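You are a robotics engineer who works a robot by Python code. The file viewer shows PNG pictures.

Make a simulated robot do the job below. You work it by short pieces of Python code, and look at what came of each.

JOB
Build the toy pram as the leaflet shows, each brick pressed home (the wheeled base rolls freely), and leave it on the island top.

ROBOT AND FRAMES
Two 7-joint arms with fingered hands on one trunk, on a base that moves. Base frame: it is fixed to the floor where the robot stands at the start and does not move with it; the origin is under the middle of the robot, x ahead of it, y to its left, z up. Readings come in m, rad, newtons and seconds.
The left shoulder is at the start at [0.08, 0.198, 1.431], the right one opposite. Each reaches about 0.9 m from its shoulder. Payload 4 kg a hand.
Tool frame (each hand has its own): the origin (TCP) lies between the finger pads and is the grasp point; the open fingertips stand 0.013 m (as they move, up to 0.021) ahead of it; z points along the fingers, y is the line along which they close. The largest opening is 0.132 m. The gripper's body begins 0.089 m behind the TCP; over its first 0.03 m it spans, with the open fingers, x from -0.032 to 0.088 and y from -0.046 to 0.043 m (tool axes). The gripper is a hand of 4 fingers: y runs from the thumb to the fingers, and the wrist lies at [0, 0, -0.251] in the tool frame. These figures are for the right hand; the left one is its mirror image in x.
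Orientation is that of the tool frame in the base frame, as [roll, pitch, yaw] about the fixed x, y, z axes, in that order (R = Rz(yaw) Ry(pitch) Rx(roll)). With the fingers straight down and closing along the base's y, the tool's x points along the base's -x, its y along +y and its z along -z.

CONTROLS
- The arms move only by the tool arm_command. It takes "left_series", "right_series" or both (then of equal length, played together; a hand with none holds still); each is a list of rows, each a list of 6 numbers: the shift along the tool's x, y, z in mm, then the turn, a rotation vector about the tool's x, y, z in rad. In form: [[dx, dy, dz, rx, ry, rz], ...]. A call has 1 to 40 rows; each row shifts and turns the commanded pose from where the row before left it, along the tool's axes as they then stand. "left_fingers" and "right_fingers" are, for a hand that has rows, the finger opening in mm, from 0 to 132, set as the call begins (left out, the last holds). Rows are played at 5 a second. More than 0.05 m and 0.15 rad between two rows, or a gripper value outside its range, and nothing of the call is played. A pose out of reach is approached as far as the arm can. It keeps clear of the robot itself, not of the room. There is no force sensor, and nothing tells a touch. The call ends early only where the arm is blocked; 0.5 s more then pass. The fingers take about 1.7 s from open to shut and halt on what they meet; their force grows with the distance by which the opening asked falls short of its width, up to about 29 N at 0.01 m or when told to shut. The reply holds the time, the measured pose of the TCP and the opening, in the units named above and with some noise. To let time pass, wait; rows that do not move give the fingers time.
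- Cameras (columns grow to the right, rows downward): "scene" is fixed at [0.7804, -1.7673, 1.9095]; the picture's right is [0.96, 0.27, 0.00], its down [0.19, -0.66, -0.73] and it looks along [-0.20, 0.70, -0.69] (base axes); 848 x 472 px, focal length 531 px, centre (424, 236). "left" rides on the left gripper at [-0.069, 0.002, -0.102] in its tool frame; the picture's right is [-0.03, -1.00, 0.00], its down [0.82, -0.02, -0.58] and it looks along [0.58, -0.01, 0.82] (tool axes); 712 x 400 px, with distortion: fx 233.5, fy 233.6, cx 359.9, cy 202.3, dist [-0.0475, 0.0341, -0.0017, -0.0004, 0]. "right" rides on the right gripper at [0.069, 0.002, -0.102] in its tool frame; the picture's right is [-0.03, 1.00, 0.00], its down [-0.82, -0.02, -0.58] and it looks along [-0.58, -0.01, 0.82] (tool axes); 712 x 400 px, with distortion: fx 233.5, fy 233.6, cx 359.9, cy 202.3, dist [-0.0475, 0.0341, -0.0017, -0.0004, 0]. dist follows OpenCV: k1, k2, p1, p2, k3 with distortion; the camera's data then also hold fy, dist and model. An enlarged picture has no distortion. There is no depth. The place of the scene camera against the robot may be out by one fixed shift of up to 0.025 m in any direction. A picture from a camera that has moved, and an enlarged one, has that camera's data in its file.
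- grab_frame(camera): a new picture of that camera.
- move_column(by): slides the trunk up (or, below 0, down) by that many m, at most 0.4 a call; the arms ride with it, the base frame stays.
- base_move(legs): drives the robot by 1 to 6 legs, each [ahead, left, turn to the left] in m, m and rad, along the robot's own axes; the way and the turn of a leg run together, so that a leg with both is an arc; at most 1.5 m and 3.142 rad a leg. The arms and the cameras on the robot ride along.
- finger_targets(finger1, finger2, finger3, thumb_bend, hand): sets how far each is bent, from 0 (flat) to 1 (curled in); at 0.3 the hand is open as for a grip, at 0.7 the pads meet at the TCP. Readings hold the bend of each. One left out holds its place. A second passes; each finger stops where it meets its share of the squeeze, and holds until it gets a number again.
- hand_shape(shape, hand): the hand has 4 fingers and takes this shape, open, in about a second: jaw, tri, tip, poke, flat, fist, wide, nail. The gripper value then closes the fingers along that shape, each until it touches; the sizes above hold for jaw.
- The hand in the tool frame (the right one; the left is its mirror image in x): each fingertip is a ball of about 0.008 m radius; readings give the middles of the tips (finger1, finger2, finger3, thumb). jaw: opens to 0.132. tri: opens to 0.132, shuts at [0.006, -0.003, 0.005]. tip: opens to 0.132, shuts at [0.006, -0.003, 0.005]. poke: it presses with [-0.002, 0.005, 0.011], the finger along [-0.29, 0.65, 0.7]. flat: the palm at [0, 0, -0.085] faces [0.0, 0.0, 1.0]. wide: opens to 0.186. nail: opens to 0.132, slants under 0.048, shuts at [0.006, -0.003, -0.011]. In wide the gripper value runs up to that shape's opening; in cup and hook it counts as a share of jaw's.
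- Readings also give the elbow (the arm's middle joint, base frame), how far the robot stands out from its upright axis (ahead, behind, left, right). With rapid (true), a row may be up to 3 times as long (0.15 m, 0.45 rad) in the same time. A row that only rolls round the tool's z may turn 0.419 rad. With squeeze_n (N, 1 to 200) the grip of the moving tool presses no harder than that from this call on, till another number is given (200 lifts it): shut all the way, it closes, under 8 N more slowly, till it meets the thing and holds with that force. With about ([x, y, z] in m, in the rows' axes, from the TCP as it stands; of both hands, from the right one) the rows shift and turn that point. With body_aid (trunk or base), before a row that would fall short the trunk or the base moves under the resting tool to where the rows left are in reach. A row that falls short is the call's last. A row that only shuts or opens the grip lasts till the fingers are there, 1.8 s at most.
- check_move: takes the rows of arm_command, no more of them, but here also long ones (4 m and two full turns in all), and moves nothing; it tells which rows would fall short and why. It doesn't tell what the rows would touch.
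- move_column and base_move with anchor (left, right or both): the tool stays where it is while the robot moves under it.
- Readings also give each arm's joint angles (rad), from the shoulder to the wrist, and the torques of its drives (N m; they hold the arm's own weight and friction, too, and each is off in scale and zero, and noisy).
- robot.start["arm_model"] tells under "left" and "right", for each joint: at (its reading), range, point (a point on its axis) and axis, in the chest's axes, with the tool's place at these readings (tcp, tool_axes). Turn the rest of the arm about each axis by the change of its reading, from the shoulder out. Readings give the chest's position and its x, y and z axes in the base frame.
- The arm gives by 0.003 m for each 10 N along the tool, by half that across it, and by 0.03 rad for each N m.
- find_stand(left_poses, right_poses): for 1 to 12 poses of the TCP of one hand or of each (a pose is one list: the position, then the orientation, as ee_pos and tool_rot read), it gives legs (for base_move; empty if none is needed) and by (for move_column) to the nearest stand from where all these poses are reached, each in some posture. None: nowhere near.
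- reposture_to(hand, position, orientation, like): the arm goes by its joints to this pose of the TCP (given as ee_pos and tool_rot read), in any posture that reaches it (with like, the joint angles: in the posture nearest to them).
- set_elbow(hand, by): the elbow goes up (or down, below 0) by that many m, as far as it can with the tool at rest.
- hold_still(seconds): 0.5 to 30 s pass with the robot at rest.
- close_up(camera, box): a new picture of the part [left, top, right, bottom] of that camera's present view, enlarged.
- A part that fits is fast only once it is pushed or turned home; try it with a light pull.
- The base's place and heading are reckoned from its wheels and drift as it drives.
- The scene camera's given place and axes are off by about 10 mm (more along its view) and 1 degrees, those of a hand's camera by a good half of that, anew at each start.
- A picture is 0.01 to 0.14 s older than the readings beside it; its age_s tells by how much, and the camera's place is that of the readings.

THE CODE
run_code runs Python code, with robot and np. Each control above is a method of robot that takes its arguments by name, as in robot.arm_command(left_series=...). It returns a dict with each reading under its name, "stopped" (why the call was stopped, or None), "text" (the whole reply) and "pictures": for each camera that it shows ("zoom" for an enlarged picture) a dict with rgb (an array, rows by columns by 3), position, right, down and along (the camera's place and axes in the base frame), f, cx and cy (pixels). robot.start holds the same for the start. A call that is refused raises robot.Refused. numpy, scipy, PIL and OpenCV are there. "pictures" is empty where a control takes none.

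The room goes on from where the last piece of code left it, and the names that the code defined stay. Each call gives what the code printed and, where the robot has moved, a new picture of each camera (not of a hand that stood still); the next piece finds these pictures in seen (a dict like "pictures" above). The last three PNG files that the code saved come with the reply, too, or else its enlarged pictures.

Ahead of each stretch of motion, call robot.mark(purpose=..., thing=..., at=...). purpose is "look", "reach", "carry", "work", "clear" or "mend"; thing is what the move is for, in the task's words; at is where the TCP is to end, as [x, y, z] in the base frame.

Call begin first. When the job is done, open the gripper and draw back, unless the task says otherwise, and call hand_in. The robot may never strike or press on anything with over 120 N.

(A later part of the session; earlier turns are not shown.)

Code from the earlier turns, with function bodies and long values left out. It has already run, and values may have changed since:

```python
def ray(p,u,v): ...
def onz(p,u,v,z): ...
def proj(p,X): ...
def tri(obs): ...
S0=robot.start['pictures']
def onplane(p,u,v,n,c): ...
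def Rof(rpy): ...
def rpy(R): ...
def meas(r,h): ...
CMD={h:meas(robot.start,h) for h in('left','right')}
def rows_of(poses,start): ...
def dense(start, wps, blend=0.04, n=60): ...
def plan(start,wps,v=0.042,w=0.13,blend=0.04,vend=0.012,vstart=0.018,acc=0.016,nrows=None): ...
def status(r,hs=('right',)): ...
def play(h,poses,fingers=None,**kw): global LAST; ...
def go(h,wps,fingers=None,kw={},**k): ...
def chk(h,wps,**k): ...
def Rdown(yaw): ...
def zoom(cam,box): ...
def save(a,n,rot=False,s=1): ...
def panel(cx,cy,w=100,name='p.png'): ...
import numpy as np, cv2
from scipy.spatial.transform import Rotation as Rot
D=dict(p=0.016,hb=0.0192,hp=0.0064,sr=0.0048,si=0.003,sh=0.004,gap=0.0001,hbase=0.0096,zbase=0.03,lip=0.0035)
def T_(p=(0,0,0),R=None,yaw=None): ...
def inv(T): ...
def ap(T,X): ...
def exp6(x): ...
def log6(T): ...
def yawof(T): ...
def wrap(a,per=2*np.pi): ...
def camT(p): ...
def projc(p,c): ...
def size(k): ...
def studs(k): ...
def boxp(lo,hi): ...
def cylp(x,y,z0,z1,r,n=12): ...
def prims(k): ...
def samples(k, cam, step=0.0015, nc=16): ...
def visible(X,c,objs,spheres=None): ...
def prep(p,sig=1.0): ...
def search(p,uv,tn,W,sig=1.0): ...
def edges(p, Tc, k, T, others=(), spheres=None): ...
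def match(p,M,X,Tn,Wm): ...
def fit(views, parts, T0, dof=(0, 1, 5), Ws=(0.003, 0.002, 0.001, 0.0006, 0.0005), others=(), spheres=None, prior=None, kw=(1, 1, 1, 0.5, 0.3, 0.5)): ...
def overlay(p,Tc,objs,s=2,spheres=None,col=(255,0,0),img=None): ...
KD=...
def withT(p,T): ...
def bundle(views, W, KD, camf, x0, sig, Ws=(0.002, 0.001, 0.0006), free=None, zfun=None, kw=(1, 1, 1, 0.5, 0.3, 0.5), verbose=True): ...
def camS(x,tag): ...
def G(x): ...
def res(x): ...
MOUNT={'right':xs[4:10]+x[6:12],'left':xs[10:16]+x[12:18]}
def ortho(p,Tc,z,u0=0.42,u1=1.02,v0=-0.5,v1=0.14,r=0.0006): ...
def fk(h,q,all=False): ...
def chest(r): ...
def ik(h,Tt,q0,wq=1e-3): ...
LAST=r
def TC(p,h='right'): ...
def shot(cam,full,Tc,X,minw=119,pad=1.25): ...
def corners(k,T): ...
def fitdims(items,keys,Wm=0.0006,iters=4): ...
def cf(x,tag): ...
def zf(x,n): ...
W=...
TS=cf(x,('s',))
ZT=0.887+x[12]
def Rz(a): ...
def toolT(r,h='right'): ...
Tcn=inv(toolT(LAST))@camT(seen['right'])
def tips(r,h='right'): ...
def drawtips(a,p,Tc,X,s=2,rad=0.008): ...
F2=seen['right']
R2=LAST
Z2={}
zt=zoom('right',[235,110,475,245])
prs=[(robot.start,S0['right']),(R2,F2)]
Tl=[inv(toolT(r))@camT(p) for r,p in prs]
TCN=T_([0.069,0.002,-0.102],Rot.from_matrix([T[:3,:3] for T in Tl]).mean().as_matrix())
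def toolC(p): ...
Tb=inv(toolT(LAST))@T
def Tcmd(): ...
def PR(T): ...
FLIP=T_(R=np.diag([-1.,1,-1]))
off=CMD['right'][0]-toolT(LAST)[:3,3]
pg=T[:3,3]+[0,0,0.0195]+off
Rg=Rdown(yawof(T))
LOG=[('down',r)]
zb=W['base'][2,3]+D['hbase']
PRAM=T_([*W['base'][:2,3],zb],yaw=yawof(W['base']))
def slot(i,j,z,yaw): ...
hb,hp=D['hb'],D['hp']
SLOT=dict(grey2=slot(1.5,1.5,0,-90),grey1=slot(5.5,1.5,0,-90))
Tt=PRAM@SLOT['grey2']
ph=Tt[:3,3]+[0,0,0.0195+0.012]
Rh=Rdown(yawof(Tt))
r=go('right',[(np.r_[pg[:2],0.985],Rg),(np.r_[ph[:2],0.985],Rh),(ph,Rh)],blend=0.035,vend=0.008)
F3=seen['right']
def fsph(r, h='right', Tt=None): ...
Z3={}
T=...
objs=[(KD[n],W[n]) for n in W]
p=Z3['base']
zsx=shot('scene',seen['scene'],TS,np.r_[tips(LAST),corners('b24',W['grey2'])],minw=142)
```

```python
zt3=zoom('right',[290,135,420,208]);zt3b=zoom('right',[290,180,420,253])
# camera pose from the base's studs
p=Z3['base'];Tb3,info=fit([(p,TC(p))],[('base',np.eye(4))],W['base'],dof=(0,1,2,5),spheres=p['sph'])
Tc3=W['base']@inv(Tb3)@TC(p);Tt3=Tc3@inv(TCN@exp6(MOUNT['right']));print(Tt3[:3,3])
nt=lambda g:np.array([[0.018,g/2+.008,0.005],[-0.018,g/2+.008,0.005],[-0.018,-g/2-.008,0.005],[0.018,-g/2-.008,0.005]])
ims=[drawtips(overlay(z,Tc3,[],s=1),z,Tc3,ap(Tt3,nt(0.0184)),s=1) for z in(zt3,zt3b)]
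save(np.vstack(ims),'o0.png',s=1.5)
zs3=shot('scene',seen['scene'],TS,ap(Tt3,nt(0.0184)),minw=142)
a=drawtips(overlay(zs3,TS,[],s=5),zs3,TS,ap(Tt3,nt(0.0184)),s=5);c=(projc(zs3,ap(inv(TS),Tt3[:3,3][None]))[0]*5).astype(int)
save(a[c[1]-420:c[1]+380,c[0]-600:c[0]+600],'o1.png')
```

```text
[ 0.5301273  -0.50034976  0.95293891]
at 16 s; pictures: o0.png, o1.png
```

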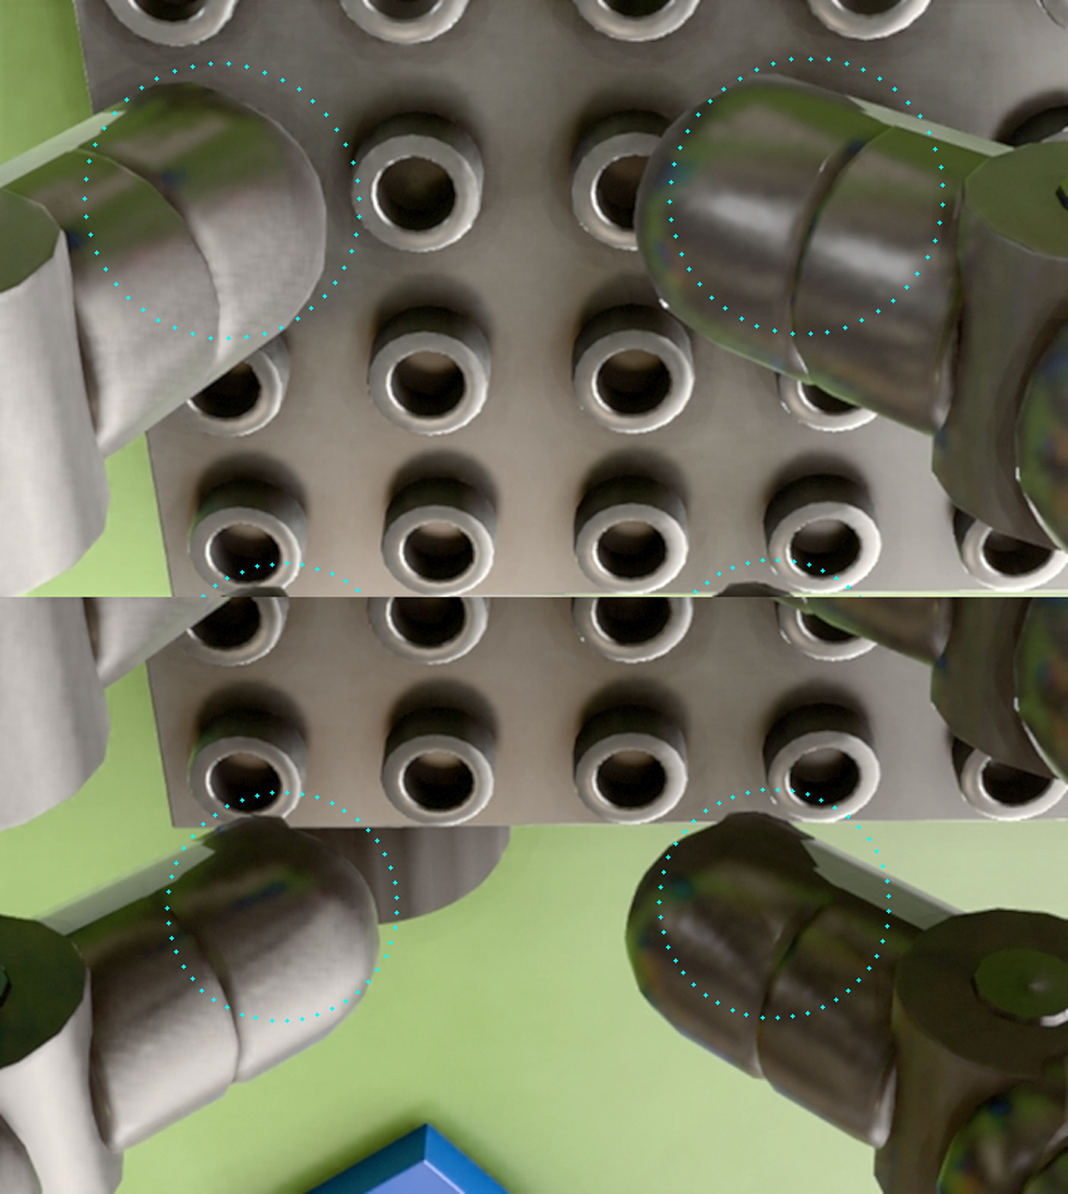

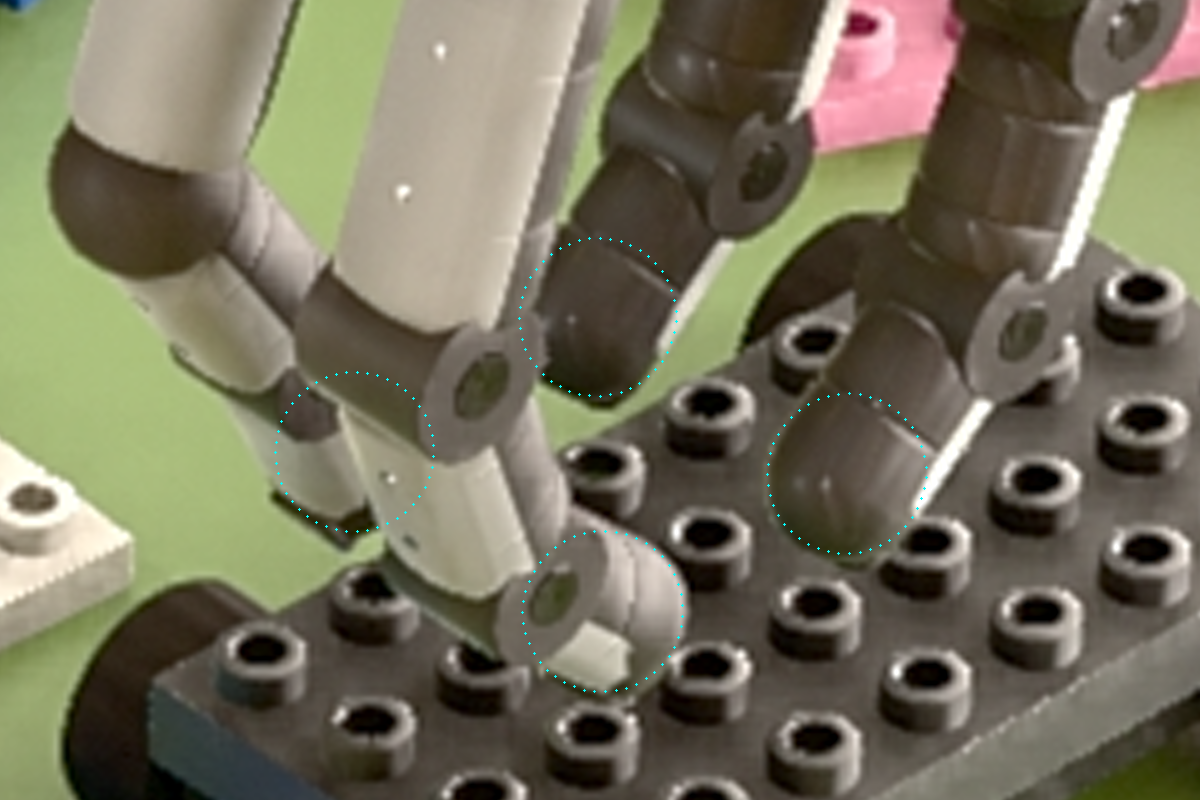

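```python
MOUNT['right']=MOUNT['right']+np.array([0.00185,-0.001,0,0,0,0])
dW=Tc3[:3,:3]@np.array([0.00185,-0.001,0])+np.array([0.0004,-0.0004,-0.0007])
W={n:T_(dW)@T for n,T in W.items()};TS=T_(dW)@TS;ZT+=dW[2];print(dW,ZT)
TCT=TCN@exp6(MOUNT['right'])
T,info=fit([(zsx,TS)],[('b24',np.eye(4))],T_([*W['grey2'][:2,3]+[0,-0.003],ZT],yaw=yawof(W['grey2'])+0.08),Ws=(0.004,0.003,0.002,0.001,0.001));print(T[:3,3],np.degrees(yawof(T)),info);W['grey2']=T
HIST=[]
def toolE(r=None,p=None):
    # best guess of the tool pose from the reading and the camera's place
    r=r or LAST;A=toolT(r)
    if p is None:return A
    B=toolC(p);return A@exp6(0.5*log6(inv(A)@B))
def look(r=None):
    global FULL,TOOL,SPH
    FULL=robot.grab_frame(camera='right')['pictures']['right'];TOOL=toolE(r,FULL);SPH=fsph(r or LAST,Tt=TOOL)
    HIST.append((Tcmd(),toolT(r or LAST),toolC(FULL)));return TOOL@TCT
def othersW(skip): return [(KD[m],W[m]) for m in W if m not in skip]
def see(n,dof=(0,1,2,5),Ws=(0.003,0.002,0.001,0.0006,0.0004),show=None,T0=None):
    Tc=TOOL@TCT;T0=W[n] if T0 is None else T0;p=shot('right',FULL,Tc,corners(KD[n],T0),pad=1.3)
    T,info=fit([(p,Tc)],[(KD[n],np.eye(4))],T0,dof=dof,Ws=Ws,others=othersW([n]),spheres=SPH)
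    print(n,'shift',((T[:3,3]-T0[:3,3])*1000).round(1),round(np.degrees(wrap(yawof(T)-yawof(T0))),2),info)
    if show:save(overlay(p,Tc,[(KD[n],T)],spheres=SPH,s=1.5),show)
    return T,p
def rel(Tgoal):  # command that brings the tool from TOOL to Tgoal
    return PR(Tcmd()@inv(TOOL)@Tgoal)
look()
pg=T[:3,3]+[0,0,0.015];Rg=Rdown(yawof(T))
robot.mark(purpose='mend',thing='first grey 2x4 brick',at=pg.tolist())
p0=TOOL[:3,3]
r=go('right',[rel(T_(p0+[0.01,-0.01,0.03],TOOL[:3,:3])),rel(T_(pg+[-0.005,0.005,0.065],Rg)),rel(T_(pg+[0,0,0.03],Rg))],fingers=46,blend=0.03)
look();T,p=see('grey2',show='o0.png');print((inv(TOOL)@T)[:3,3])
```

```text
[ 0.00072757  0.0015965  -0.00127376] 0.8857795921363121
[ 0.65829815 -0.65678633  0.88577959] -17.31551424678941 {'n': 569, 'inl': 0.66, 'mad': 0.201}
right t 17.5 pos [ 0.6603 -0.6555  0.9317] err mm [1.  1.  3.4] rot err [ 0.0011 -0.0017  0.0027] open 0.0458 stop None
grey2 shift [-0.5  0.9 -0.3] 0.14 {'n': 528, 'inl': 0.96, 'mad': 0.047}
[ 0.00218265 -0.00091336  0.04590615]
at 17 s; pictures: scene, right, o0.png
```

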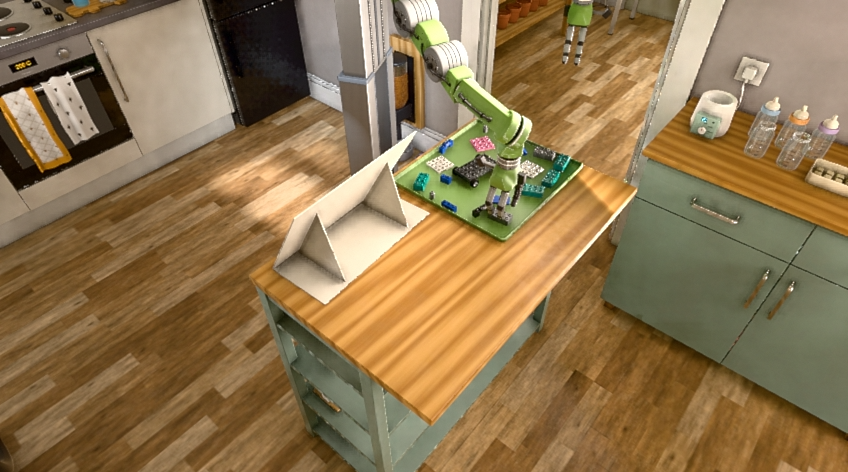

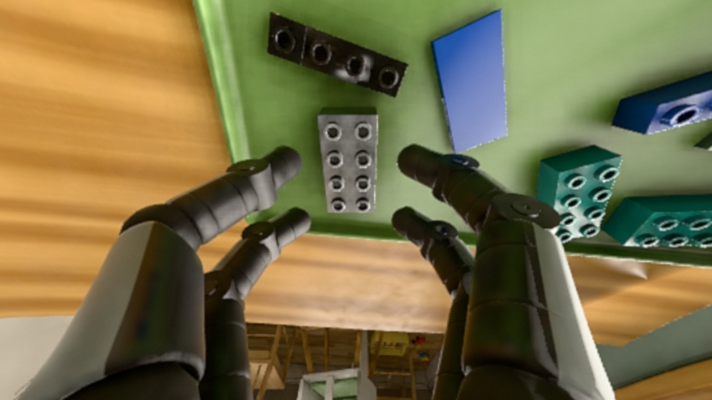

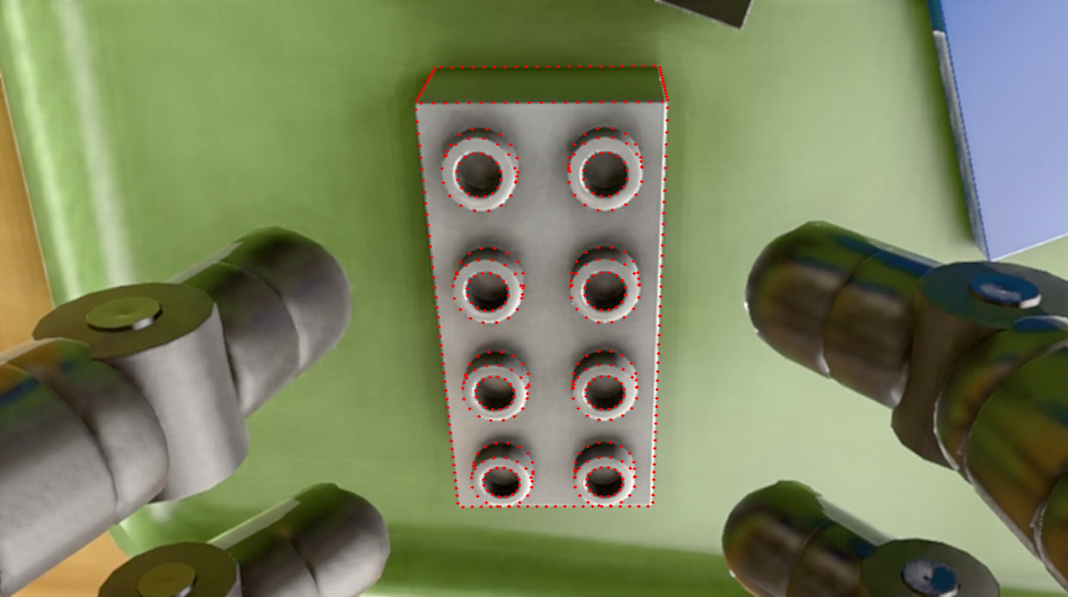

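```python
W['grey2']=T
G=T@T_([0,0,0.0155])@FLIP
r=go('right',[rel(G)],v=0.025,vend=0.006);print(r['right_joint torques'],r['right_fingertips'])
look();Ta,p=see('grey2');print('before',log6(inv(FLIP)@np.eye(4))[:0],(inv(TOOL)@Ta)[:3,3])
r=play('right',[CMD['right']],fingers=0,squeeze_n=8);print(r['right_joint torques'],r['right_fingertips'],r['right_bend'])
look();Ta,p=see('grey2',dof=range(6),show='o0.png');print('after',(inv(TOOL)@Ta)[:3,3],log6(inv(TOOL)@Ta@FLIP)[3:])
```

```text
right t 18.5 pos [ 0.656  -0.6552  0.8995] err mm [-0.8  1.5  1.6] rot err [-0.003  -0.0032  0.0041] open 0.0459 stop None
[0.07, 17.9, 11.73, 6.16, -0.1, -0.04, 0.13] [[0.0179, 0.0314, 0.0048], [-0.0177, 0.0306, 0.005], [-0.0182, -0.0315, 0.0048], [0.0179, -0.0309, 0.0052]]
grey2 shift [-0.6 -0.4 -0.2] -0.01 {'n': 521, 'inl': 0.95, 'mad': 0.048}
before [] [-0.00108274  0.00030252  0.0142323 ]
right t 19.8 pos [ 0.6565 -0.6561  0.904 ] err mm [-0.3  0.6  6.1] rot err [-0.0068 -0.0052  0.0051] open 0.0183 stop None
[-0.23, 14.13, 7.97, 3.54, 0.02, -0.09, 0.11] [[0.0184, 0.0209, 0.0063], [-0.0184, 0.0201, 0.006], [-0.0178, -0.0209, 0.0062], [0.018, -0.0197, 0.0061]] [0.62, 0.62, 0.62, 0.65]
grey2 shift [-0.  -0.3 -0.9] -1.89 {'n': 518, 'inl': 0.94, 'mad': 0.046}
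after [-0.00081343  0.00060436  0.01938885] [-0.00659816  0.00172578  0.03482038]
at 20 s; pictures: scene, right, o0.png
```

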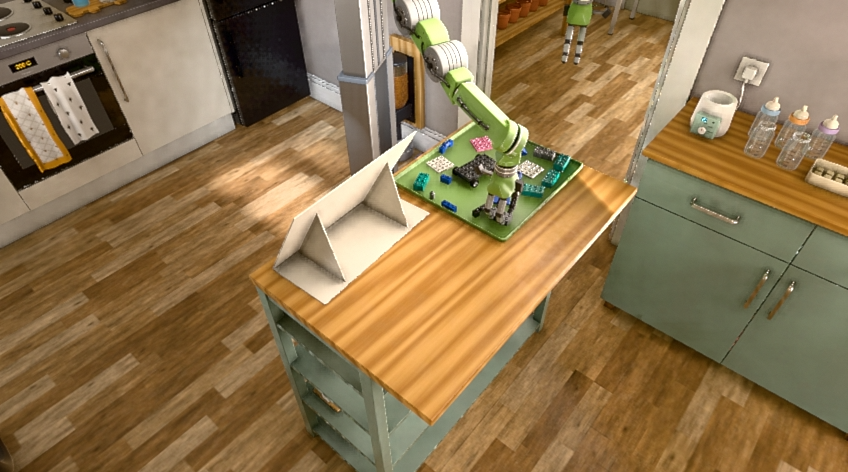

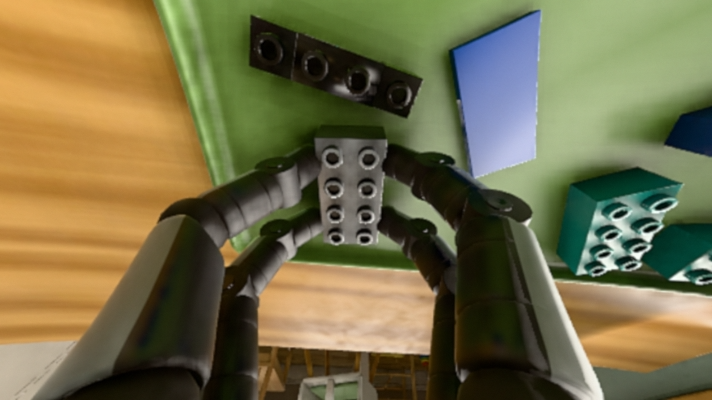

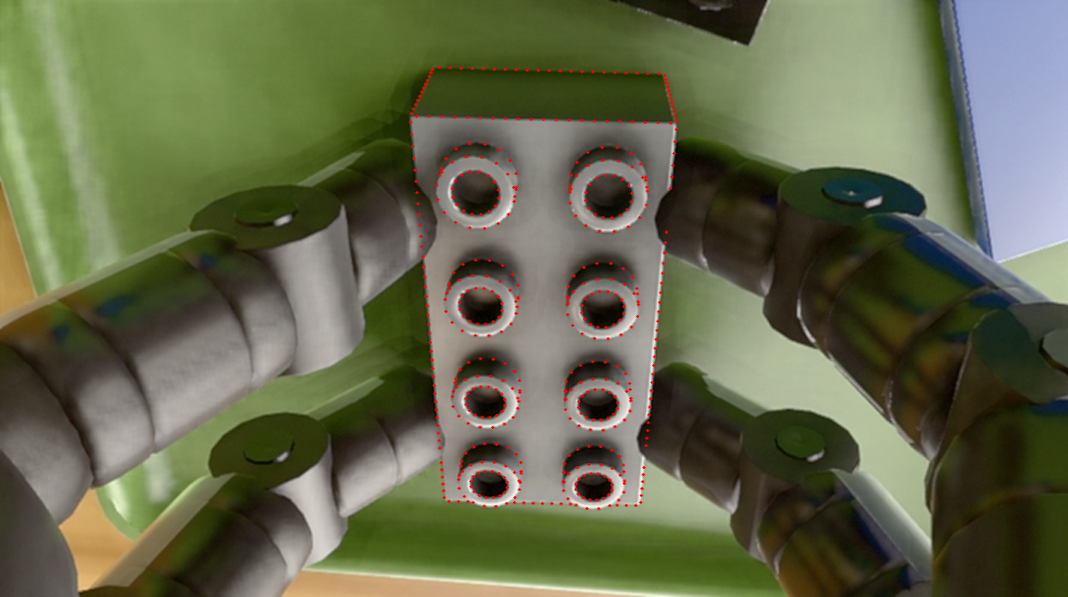

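```python
HELD=inv(TOOL)@Ta
robot.mark(purpose='carry',thing='first grey 2x4 brick',at=(Tt[:3,3]+[0,0,0.0195]).tolist())
r=go('right',[(CMD['right'][0]+[0,0,0.04],CMD['right'][1])],v=0.025,vstart=0.008);print(r['right_joint torques'],r['right_fingertips'],r['right_bend'])
look();Ta,p=see('grey2',dof=range(6),show='o0.png',T0=TOOL@HELD,Ws=(0.004,0.003,0.002,0.001,0.0006,0.0004));print('after',(inv(TOOL)@Ta)[:3,3],log6(inv(TOOL)@Ta@FLIP)[3:])
```

```text
right t 20.9 pos [ 0.6574 -0.6563  0.941 ] err mm [0.6 0.4 3.1] rot err [-0.0043 -0.0039  0.0051] open 0.0195 stop None
[-0.31, 17.95, 11.95, 6.09, -0.01, -0.03, 0.14] [[0.0187, 0.0182, 0.0045], [-0.0173, 0.017, 0.0046], [-0.0184, -0.0189, 0.0044], [0.0178, -0.018, 0.0053]] [0.64, 0.64, 0.63, 0.64]
grey2 shift [ 0.3 -0.9 -0.3] 0.47 {'n': 487, 'inl': 0.94, 'mad': 0.056}
after [-0.00136885 -0.00018293  0.0197151 ] [-0.00137268 -0.0366397   0.02675315]
at 21 s; pictures: scene, right, o0.png
```

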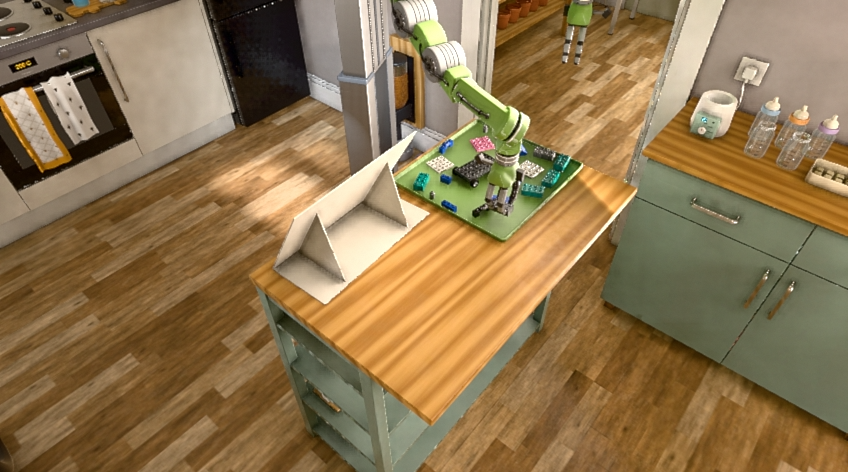

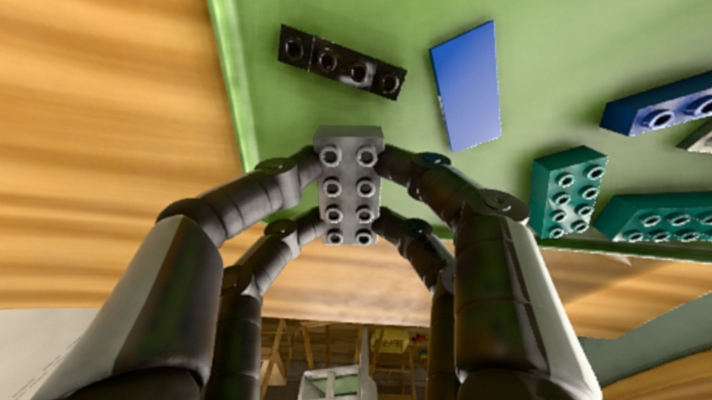

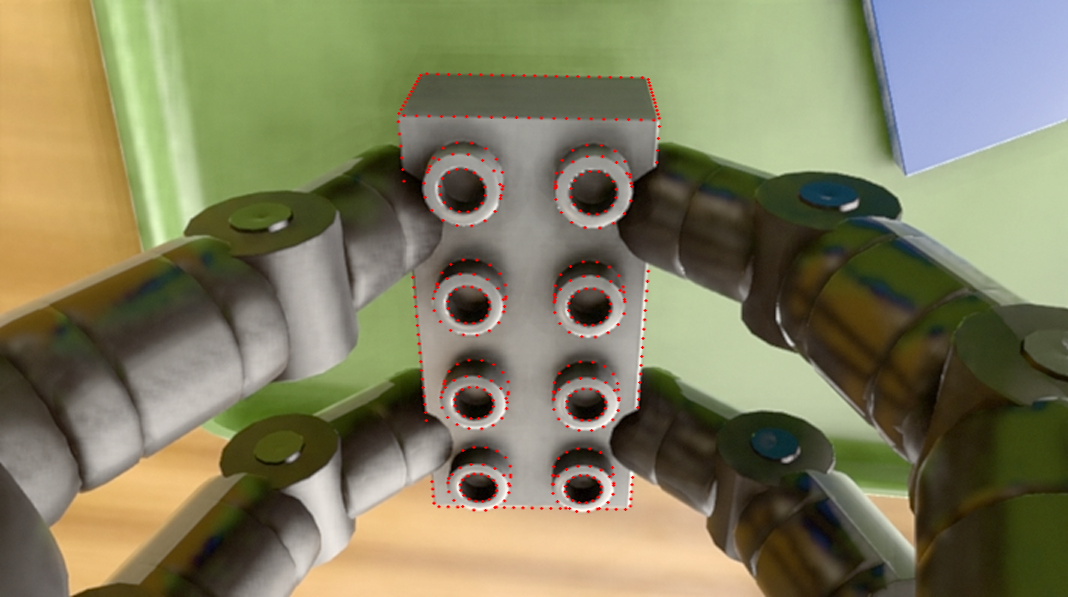

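```python
HELD=inv(TOOL)@Ta
zb=W['base'][2,3]+D['hbase'];PRAM=T_([*W['base'][:2,3],zb],yaw=yawof(W['base']))
Tt=PRAM@SLOT['grey2'];G=T_([0,0,0.013])@Tt@inv(HELD)
p0=TOOL[:3,3]
r=go('right',[rel(T_(np.r_[p0[:2]+0.2*(G[:2,3]-p0[:2]),0.98],TOOL[:3,:3])),rel(T_(np.r_[G[:2,3],0.985],G[:3,:3])),rel(G)],blend=0.03,vend=0.008,kw=dict(squeeze_n=4))
print(r['right_joint torques'],r['right_fingertips'],r['right_bend'])
BUILT=[]
def pramparts(): return [('base',T_([0,0,-D['hbase']]))]+[(KD[n],SLOT[n]) for n in BUILT]
def both(n,show='o0.png',Ws=(0.003,0.002,0.001,0.0006,0.0004),pdof=range(6),hprior=None,quiet=False,s=1.5):
    # the held brick and the pram in the same pictures
    global HELD,PRAM,REL,ZB,ZP
    Tc=TOOL@TCT;Tb=TOOL@HELD;k=KD[n];parts=pramparts();pw=[(kk,PRAM@T) for kk,T in parts]
    ZB=shot('right',FULL,Tc,corners(k,Tb),pad=1.25)
    ZP=shot('right',FULL,Tc,np.concatenate([corners(kk,T) for kk,T in pw[-6:]]),pad=1.06)
    Tb,ib=fit([(ZB,Tc)],[(k,np.eye(4))],Tb,dof=range(6),Ws=Ws,spheres=SPH,prior=hprior)
    P2,ip=fit([(ZP,Tc),(ZB,Tc)],parts,PRAM,dof=(0,1,2,5),Ws=Ws[:3],others=[(k,Tb)],spheres=SPH)
    P2,ip=fit([(ZP,Tc),(ZB,Tc)],parts,P2,dof=pdof,Ws=Ws[2:],others=[(k,Tb)],spheres=SPH,prior=[1,1,1,.004,.004,1])
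    print('pram shift',(log6(inv(PRAM)@P2)*1000).round(1),ip);PRAM=P2
    HELD=inv(TOOL)@Tb;REL=inv(PRAM@SLOT[n])@Tb
    print('held in tool mm/mrad',(np.r_[HELD[:3,3],Rot.from_matrix(HELD[:3,:3]@FLIP[:3,:3]).as_rotvec()]*1000).round(1),ib)
    print('brick from its seat mm/mrad',(log6(REL)*1000).round(2))
    if show:save(overlay(ZP,Tc,[(kk,PRAM@T) for kk,T in parts]+[(k,Tb)],spheres=SPH,s=s),show)
look();both('grey2')
```

```text
right t 23.1 pos [ 0.53   -0.4977  0.95  ] err mm [-1.3  0.9  0.6] rot err [-0.0008 -0.0011  0.0037] open 0.0188 stop None
[0.2, 7.99, 10.95, 6.58, -0.11, 0.14, 0.12] [[0.018, 0.019, 0.0071], [-0.0177, 0.018, 0.0047], [-0.0173, -0.0196, 0.0057], [0.0176, -0.018, 0.0054]] [0.63, 0.64, 0.63, 0.64]
pram shift [-0.2  1.5 -0.5  1.1  0.9 -1.2] {'n': 1116, 'inl': 0.9, 'mad': 0.095}
held in tool mm/mrad [ -1.2  -0.2  20.   -5.8 -32.5  28. ] {'n': 494, 'inl': 0.96, 'mad': 0.05}
brick from its seat mm/mrad [-0.32  0.93 12.86  6.    6.69 -2.07]
at 23 s; pictures: scene, right, o0.png
```

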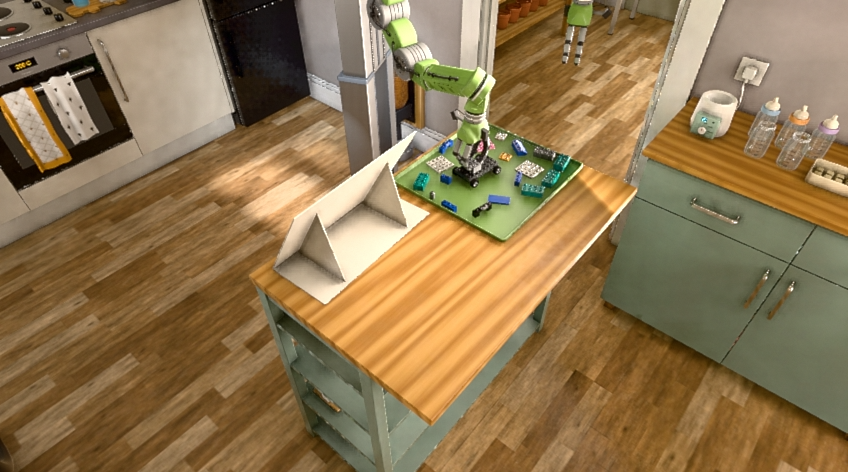

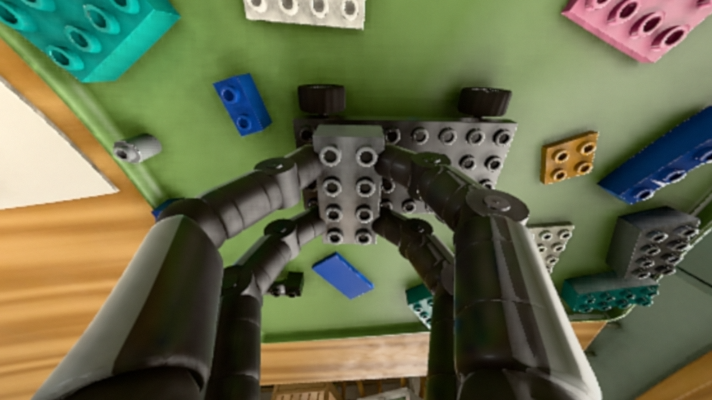

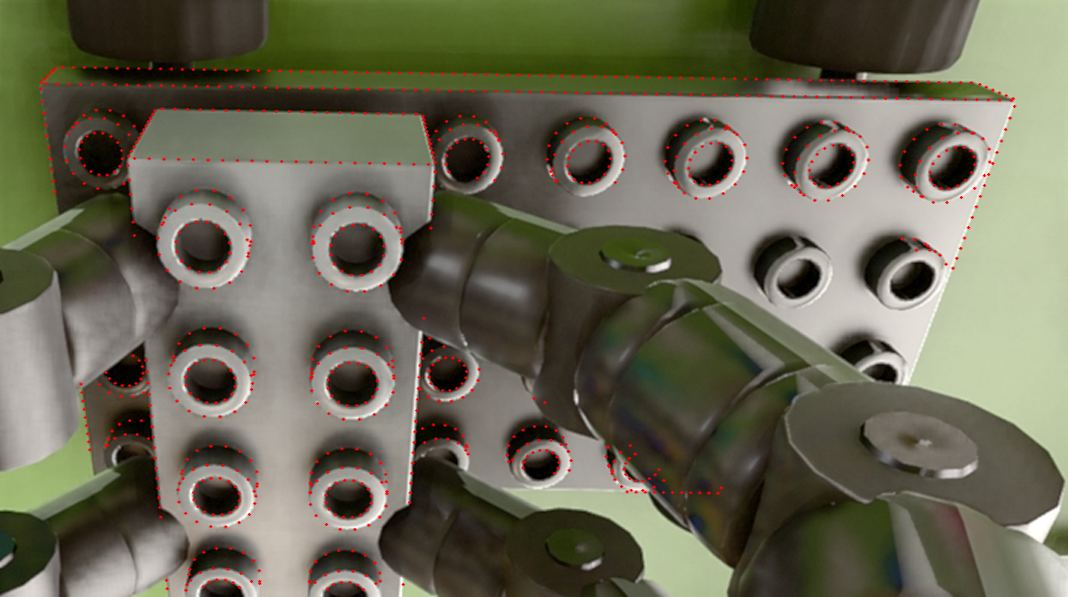

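```python
def seat(n,z,dx=0,dy=0,rot=1.0,**k):
    goal=PRAM@SLOT[n]@T_([dx,dy,z])
    G=goal@inv(HELD)
    if rot!=1.0:
        e=log6(inv(TOOL@HELD)@goal);e[3:5]*=rot;G=TOOL@HELD@exp6(e)@inv(HELD)
    kk=dict(v=0.008,vend=0.004,vstart=0.006);kk.update(k)
    r=go('right',[rel(G)],**kk);print('torques',r['right_joint torques'],'tips',np.array(r['right_fingertips'])[:,1:].ravel()*1000);return r
r=seat('grey2',0.005);look();both('grey2',show=None)
```

```text
right t 24.0 pos [ 0.5302 -0.4987  0.9431] err mm [-0.8  0.7  1.6] rot err [ 0.0022 -0.0023  0.0017] open 0.0188 stop None
torques [0.45, 9.06, 10.36, 6.1, -0.02, 0.01, 0.07] tips [ 19.    7.1  18.    4.7 -19.6   5.7 -18.    5.4]
pram shift [ 0.3 -1.4  1.   1.3 -0.7 -0.4] {'n': 997, 'inl': 0.87, 'mad': 0.108}
held in tool mm/mrad [ -1.2  -0.2  19.9  -6.1 -32.9  27.9] {'n': 494, 'inl': 0.97, 'mad': 0.046}
brick from its seat mm/mrad [-0.42 -0.56  5.2   1.45 -1.21 -1.25]
at 24 s; pictures: scene, right, 109_zoom.png, 110_zoom.png
```

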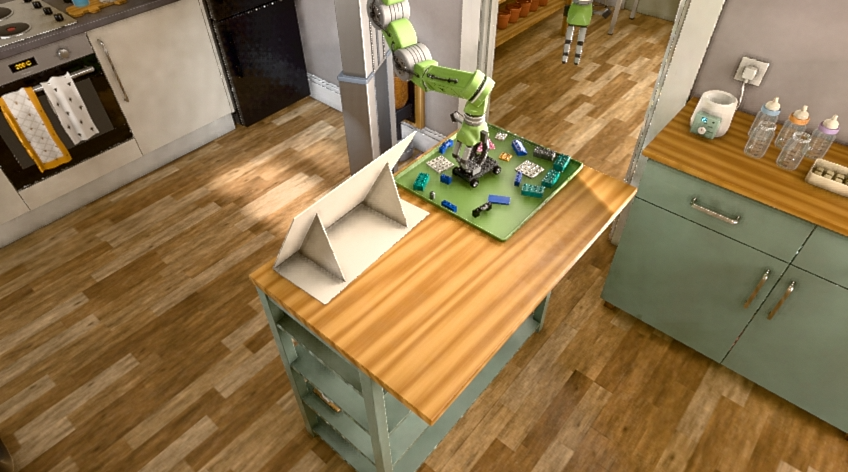

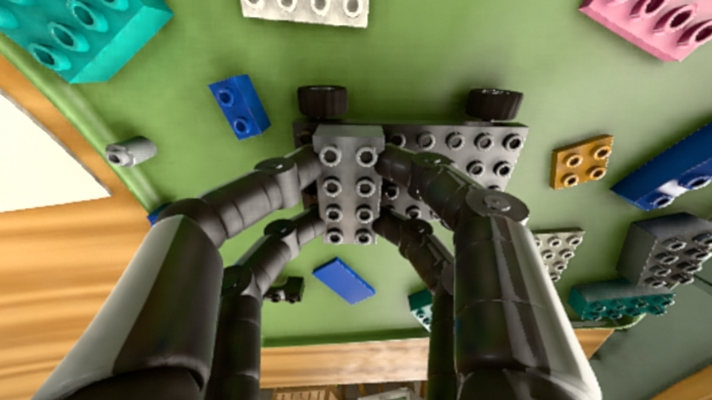

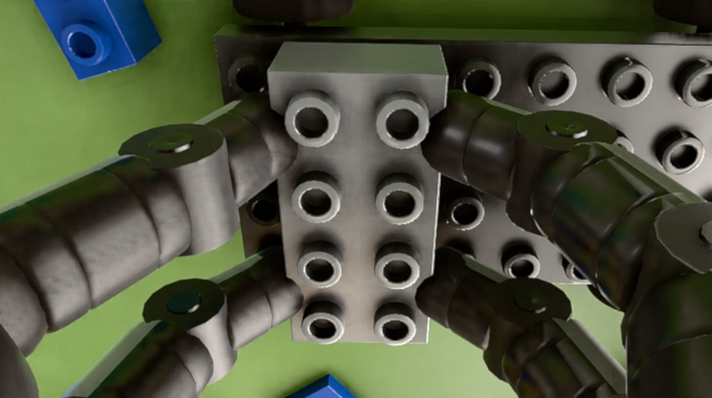

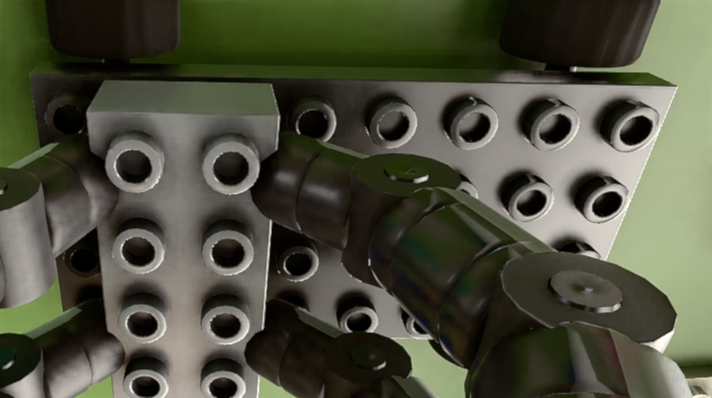

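```python
r=seat('grey2',-0.0005,dx=-0.0001,dy=-0.00015,v=0.003,vend=0.003,vstart=0.003);look();both('grey2',show='o0.png',s=1)
```

```text
right t 24.7 pos [ 0.53  -0.497  0.941] err mm [-1.5  2.2  5.2] rot err [ 0.0009 -0.0053  0.0005] open 0.0195 stop None
torques [-0.2, 7.59, 8.48, 4.67, -0.04, -0.06, 0.14] tips [ 19.    7.1  17.8   5.9 -18.7   4.9 -18.    5.4]
pram shift [ 0.4  1.   0.1  0.4  0.7 -4.2] {'n': 981, 'inl': 0.87, 'mad': 0.101}
held in tool mm/mrad [ -1.   -0.3  19.2   0.7 -32.1  29.3] {'n': 498, 'inl': 0.96, 'mad': 0.047}
brick from its seat mm/mrad [ 0.05  0.08  3.27 -4.86 -2.9   1.59]
at 25 s; pictures: scene, o0.png
```

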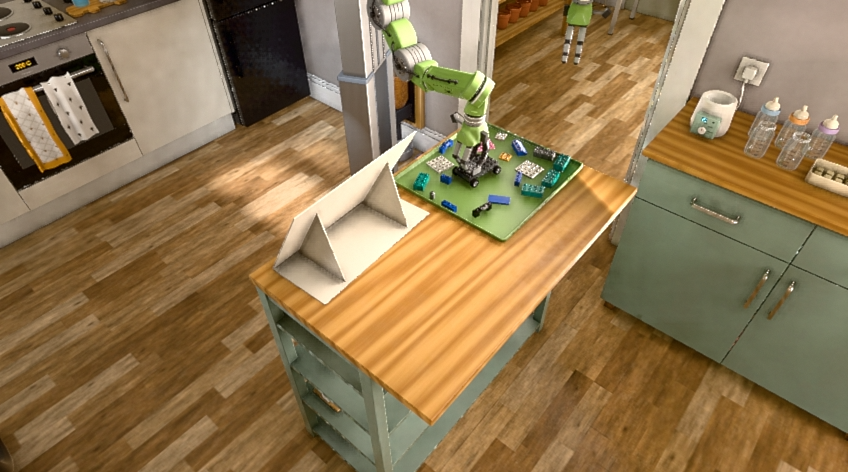

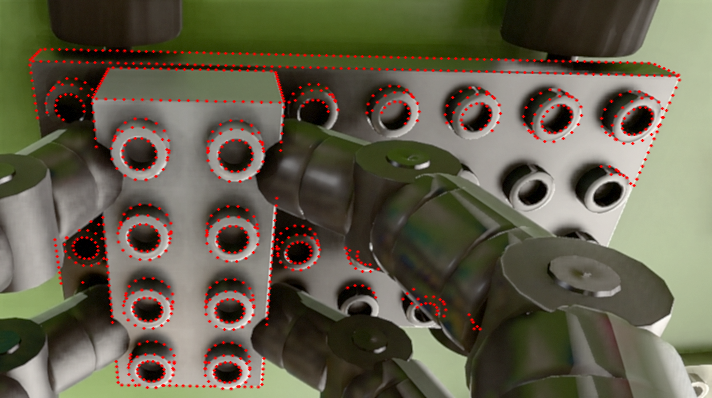

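```python
def force(r,r0):
    q=r['right_joint angles'];Tt,pts=fk('right',q,True);arm=np.linalg.norm((Tt[:2,3]-pts[1:4,:2]),axis=1)
    d=np.array(r0['right_joint torques'][1:4])-np.array(r['right_joint torques'][1:4]);return round(float(d@arm/(arm@arm)),1)
RB={'right_joint torques':[0.3,8.6,10.6,6.3]}
def push(dz,v=0.003,**k):
    r=go('right',[(CMD['right'][0]-[0,0,dz],CMD['right'][1])],v=v,vend=v,vstart=v,**k);print('force',force(r,RB),'tips',np.array(r['right_fingertips'])[:,1:].ravel()*1000);return r
robot.mark(purpose='work',thing='first grey 2x4 brick',at=(TOOL[:3,3]-[0,0,0.0033]).tolist())
r=push(0.008);look();both('grey2',show='o0.png',s=1)
```

```text
right t 25.9 pos [ 0.5301 -0.4981  0.9344] err mm [-1.4  1.1  6.6] rot err [-0.0019 -0.006  -0.0015] open 0.0205 stop None
force 10.2 tips [ 18.8   4.9  18.3   5.6 -18.7   4.9 -18.2   5.1]
pram shift [ 0.   0.7 -1.6  0.1  0.6 -0.6] {'n': 949, 'inl': 0.89, 'mad': 0.102}
held in tool mm/mrad [  0.   -0.3  14.8  -6.2 -28.7  28.3] {'n': 521, 'inl': 0.98, 'mad': 0.045}
brick from its seat mm/mrad [ 0.06  0.07  3.02  0.58 -2.21  1.67]
at 26 s; pictures: scene, right, o0.png
```

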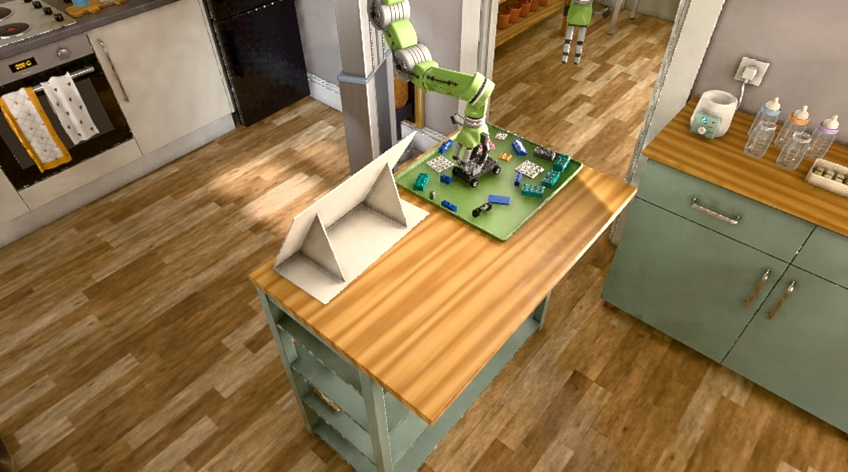

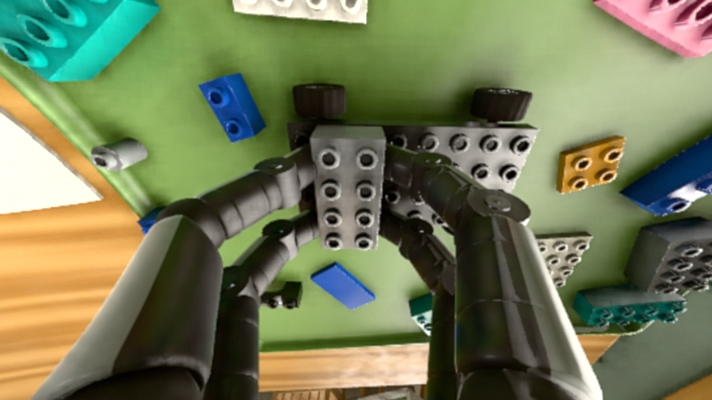

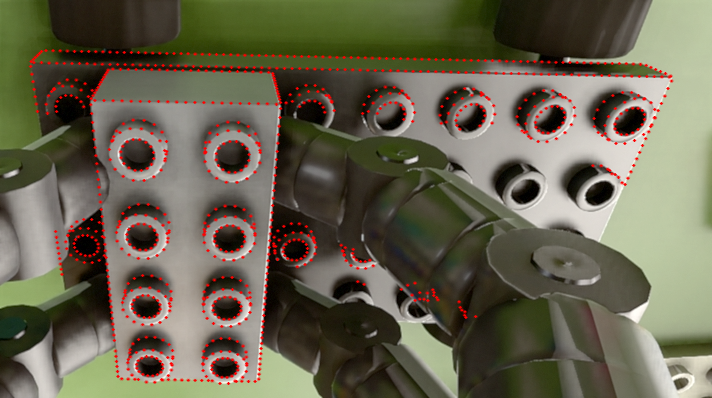

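```python
def toolat(Tslot,z,dx=0,dy=0,yaw=0): # tool upright over a place, the ball centres z above that frame's origin
    return Tslot@T_([dx,dy,z+0.005],yaw=yaw)@FLIP
BIAS=np.array([-0.001,0.001,0.0015])  # tool minus command when unloaded
def absc(T): # command for an unloaded tool pose
    return (T[:3,3]-BIAS,(Tcmd()@inv(TOOL)@T)[:3,:3])
S=PRAM@SLOT['grey2']
r=go('right',[absc(toolat(S,0.003+0.0233+0.008+0.005))],fingers=42,v=0.015,vstart=0.003,acc=0.008,vend=0.008)
r=play('right',[CMD['right']],fingers=0,squeeze_n=8);RB=r;print(r['right_fingertips'])
look()
def seepram(names,show=None,Ws=(0.002,0.001,0.0006,0.0004),s=1,dofn=(0,1,2,3,4,5)):
    # the pram, and each named brick on its own against its seat
    global PRAM,ZP
    Tc=TOOL@TCT;parts=[('base',T_([0,0,-D['hbase']]))]+[(KD[n],SLOT[n]) for n in BUILT if n not in names]
    loose={n:PRAM@SLOT[n]@OFF.get(n,np.eye(4)) for n in names}
    pw=[(kk,PRAM@T) for kk,T in parts]+[(KD[n],T) for n,T in loose.items()]
    ZP=shot('right',FULL,Tc,np.concatenate([corners(kk,T) for kk,T in pw[-7:]]),pad=1.06);vs=[(ZP,Tc)]
    zz={n:shot('right',FULL,Tc,corners(KD[n],loose[n]),pad=1.3) for n in names};vs+=[(z,Tc) for z in zz.values()]
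    oth=[(KD[n],T) for n,T in loose.items()]
    P2,ip=fit(vs,parts,PRAM,dof=(0,1,2,5),Ws=(0.003,)+Ws[:2],others=oth,spheres=SPH)
    P2,ip=fit(vs,parts,P2,dof=range(6),Ws=Ws[1:],others=oth,spheres=SPH,prior=[1,1,1,.004,.004,1])
    print('pram shift',(log6(inv(PRAM)@P2)*1000).round(1),ip);PRAM=P2;pw=[(kk,PRAM@T) for kk,T in parts]
    for n in names:
        T,ib=fit([(zz[n],Tc)],[(KD[n],np.eye(4))],PRAM@SLOT[n]@OFF.get(n,np.eye(4)),dof=dofn,Ws=(0.003,)+Ws,others=pw,spheres=SPH,prior=[.005,.005,.01,.05,.05,.05])
        OFF[n]=inv(PRAM@SLOT[n])@T;print(n,'from its seat mm/mrad',(log6(OFF[n])*1000).round(2),ib);loose[n]=T
    print('ball centres over the pram frame',(ap(inv(PRAM)@TOOL,np.array(LAST['right_fingertips']))*1000).round(1).tolist())
    if show:save(overlay(ZP,Tc,pw+[(KD[n],T) for n,T in loose.items()],spheres=SPH,s=s),show)
OFF={'grey2':REL.copy()};seepram(['grey2'],'o0.png')
```

```text
right t 27.0 pos [ 0.5303 -0.4982  0.962 ] err mm [-0.9  0.5  2.4] rot err [-0.0017 -0.0018  0.0014] open 0.0427 stop None
right t 28.9 pos [ 0.5301 -0.4982  0.962 ] err mm [-1.1  0.5  2.4] rot err [-0.0017 -0.0018  0.0014] open 0.0 stop None
[[0.0185, 0.0066, 0.0051], [-0.0183, 0.0058, 0.006], [-0.0181, -0.0062, 0.0061], [0.0175, -0.0055, 0.0053]]
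pram shift [ 0.1 -1.5 -2.1  0.4 -0.1 17.3] {'n': 1119, 'inl': 0.4, 'mad': 0.153}
grey2 from its seat mm/mrad [ -2.34  -0.36   9.09   5.23  -3.75 -34.76] {'n': 248, 'inl': 0.59, 'mad': 0.115}
ball centres over the pram frame [[-26.1, 20.1, 42.1], [-27.5, -16.6, 41.0], [-39.4, -16.2, 40.9], [-38.2, 19.3, 41.9]]
at 29 s; pictures: scene, right, o0.png
```

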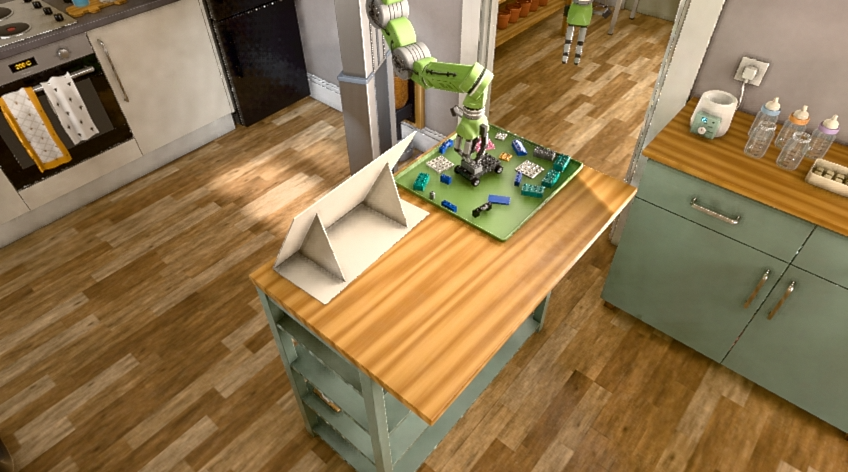

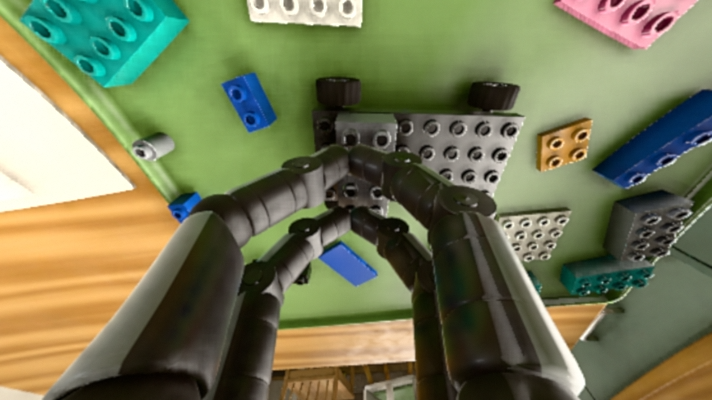

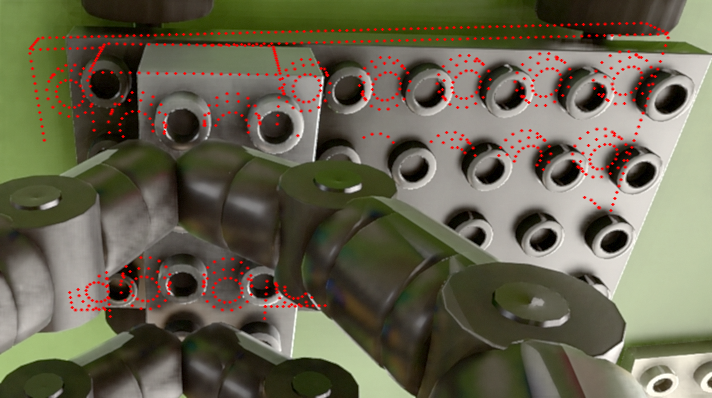

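```python
def gradimg(p,sig):
    key='_g%.1f'%sig
    if key not in p:
        I=prep(p,sig);p[key]=(cv2.Sobel(I,cv2.CV_32F,1,0,ksize=3)/8,cv2.Sobel(I,cv2.CV_32F,0,1,ksize=3)/8)
    return p[key]
def scoreof(p,Tc,X,Tn,K,T,sig):
    M=inv(Tc)@T;uv=projc(p,ap(M,X));tn=projc(p,ap(M,X+1e-4*Tn))-uv;tn/=np.linalg.norm(tn,axis=1)[:,None]+1e-12
    gx,gy=gradimg(p,sig);u=uv[:,0].astype(np.float32)[None];v=uv[:,1].astype(np.float32)[None]
    a=cv2.remap(gx,u,v,cv2.INTER_LINEAR)[0];b=cv2.remap(gy,u,v,cv2.INTER_LINEAR)[0]
    gn=np.linalg.norm(-a*tn[:,1:2]+b*tn[:,0:1],axis=1);gt=np.linalg.norm(a*tn[:,0:1]+b*tn[:,1:2],axis=1)
    return np.tanh(gn*sig/0.06)-np.tanh(gt*sig/0.06)
def rollsearch(p,Tc,parts,T0,others=(),rng=0.03,dys=(-0.002,0,0.002),yaws=(0,)):
    out=[]
    for c in np.arange(-rng,rng+1e-6,0.01):
        T=T0@T_([c,0,0]);E=[]
        for i,(k,Tl) in enumerate(parts):
            X,Tn,K=edges(p,Tc,k,T@Tl,[(k2,T@T2) for j,(k2,T2) in enumerate(parts) if j!=i]+list(others),SPH)
            if len(X):E.append((ap(Tl,X),Tn@Tl[:3,:3].T,K))
        if not E:continue
        X,Tn,K=[np.concatenate(e) for e in zip(*E)];w=np.where(K==0,2.0,1.0)
        for dx in np.arange(c-0.005,c+0.0049,0.001):
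            for dy in dys:
                for yw in yaws:out.append((float(scoreof(p,Tc,X,Tn,K,T0@T_([dx,dy,0],yaw=yw),2.0)@w/w.sum()),dx,dy,yw))
    out.sort(reverse=True);b=out[0];sec=next((o for o in out if abs(o[1]-b[1])>0.006),(0,0))
    print('roll search: dx %.0f dy %.0f mm, score %.3f; next best %.3f at %.0f'%(b[1]*1e3,b[2]*1e3,b[0],sec[0],sec[1]*1e3));return T0@T_([b[1],b[2],0],yaw=b[3])
def level(T): return T_(T[:3,3],yaw=yawof(T))
def findpram(loose=(),held=None,rng=0.03):
    global PRAM
    Tc=TOOL@TCT;parts=pramparts()+[(KD[n],SLOT[n]@OFF.get(n,np.eye(4))) for n in loose if n not in BUILT];P0=level(PRAM)
    X=np.concatenate([corners(k,P0@T_([d,0,0])@T) for k,T in parts[-7:] for d in(-rng/2,rng/2)])
    p=shot('right',FULL,Tc,X,pad=1.05)
    PRAM=rollsearch(p,Tc,parts,P0,others=[(KD[held],TOOL@HELD)] if held else [],rng=rng)
PRAM=T_([*PRAM[:2,3],zb],yaw=yawof(W['base']));OFF['grey2']=T_([0,0,0.003])
findpram(['grey2']);seepram(['grey2'],'o0.png')
```

```text
roll search: dx 7 dy 0 mm, score 0.295; next best 0.181 at 21
pram shift [ -0.3  -0.    0.4   1.2   1.2 -38.6] {'n': 1179, 'inl': 0.9, 'mad': 0.094}
grey2 from its seat mm/mrad [ 0.08  0.06  2.91 -3.34 -0.81  2.16] {'n': 243, 'inl': 0.93, 'mad': 0.059}
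ball centres over the pram frame [[-33.7, 18.5, 38.7], [-33.2, -18.3, 37.5], [-45.2, -18.5, 37.4], [-45.8, 17.1, 38.5]]
at 29 s; pictures: o0.png
```

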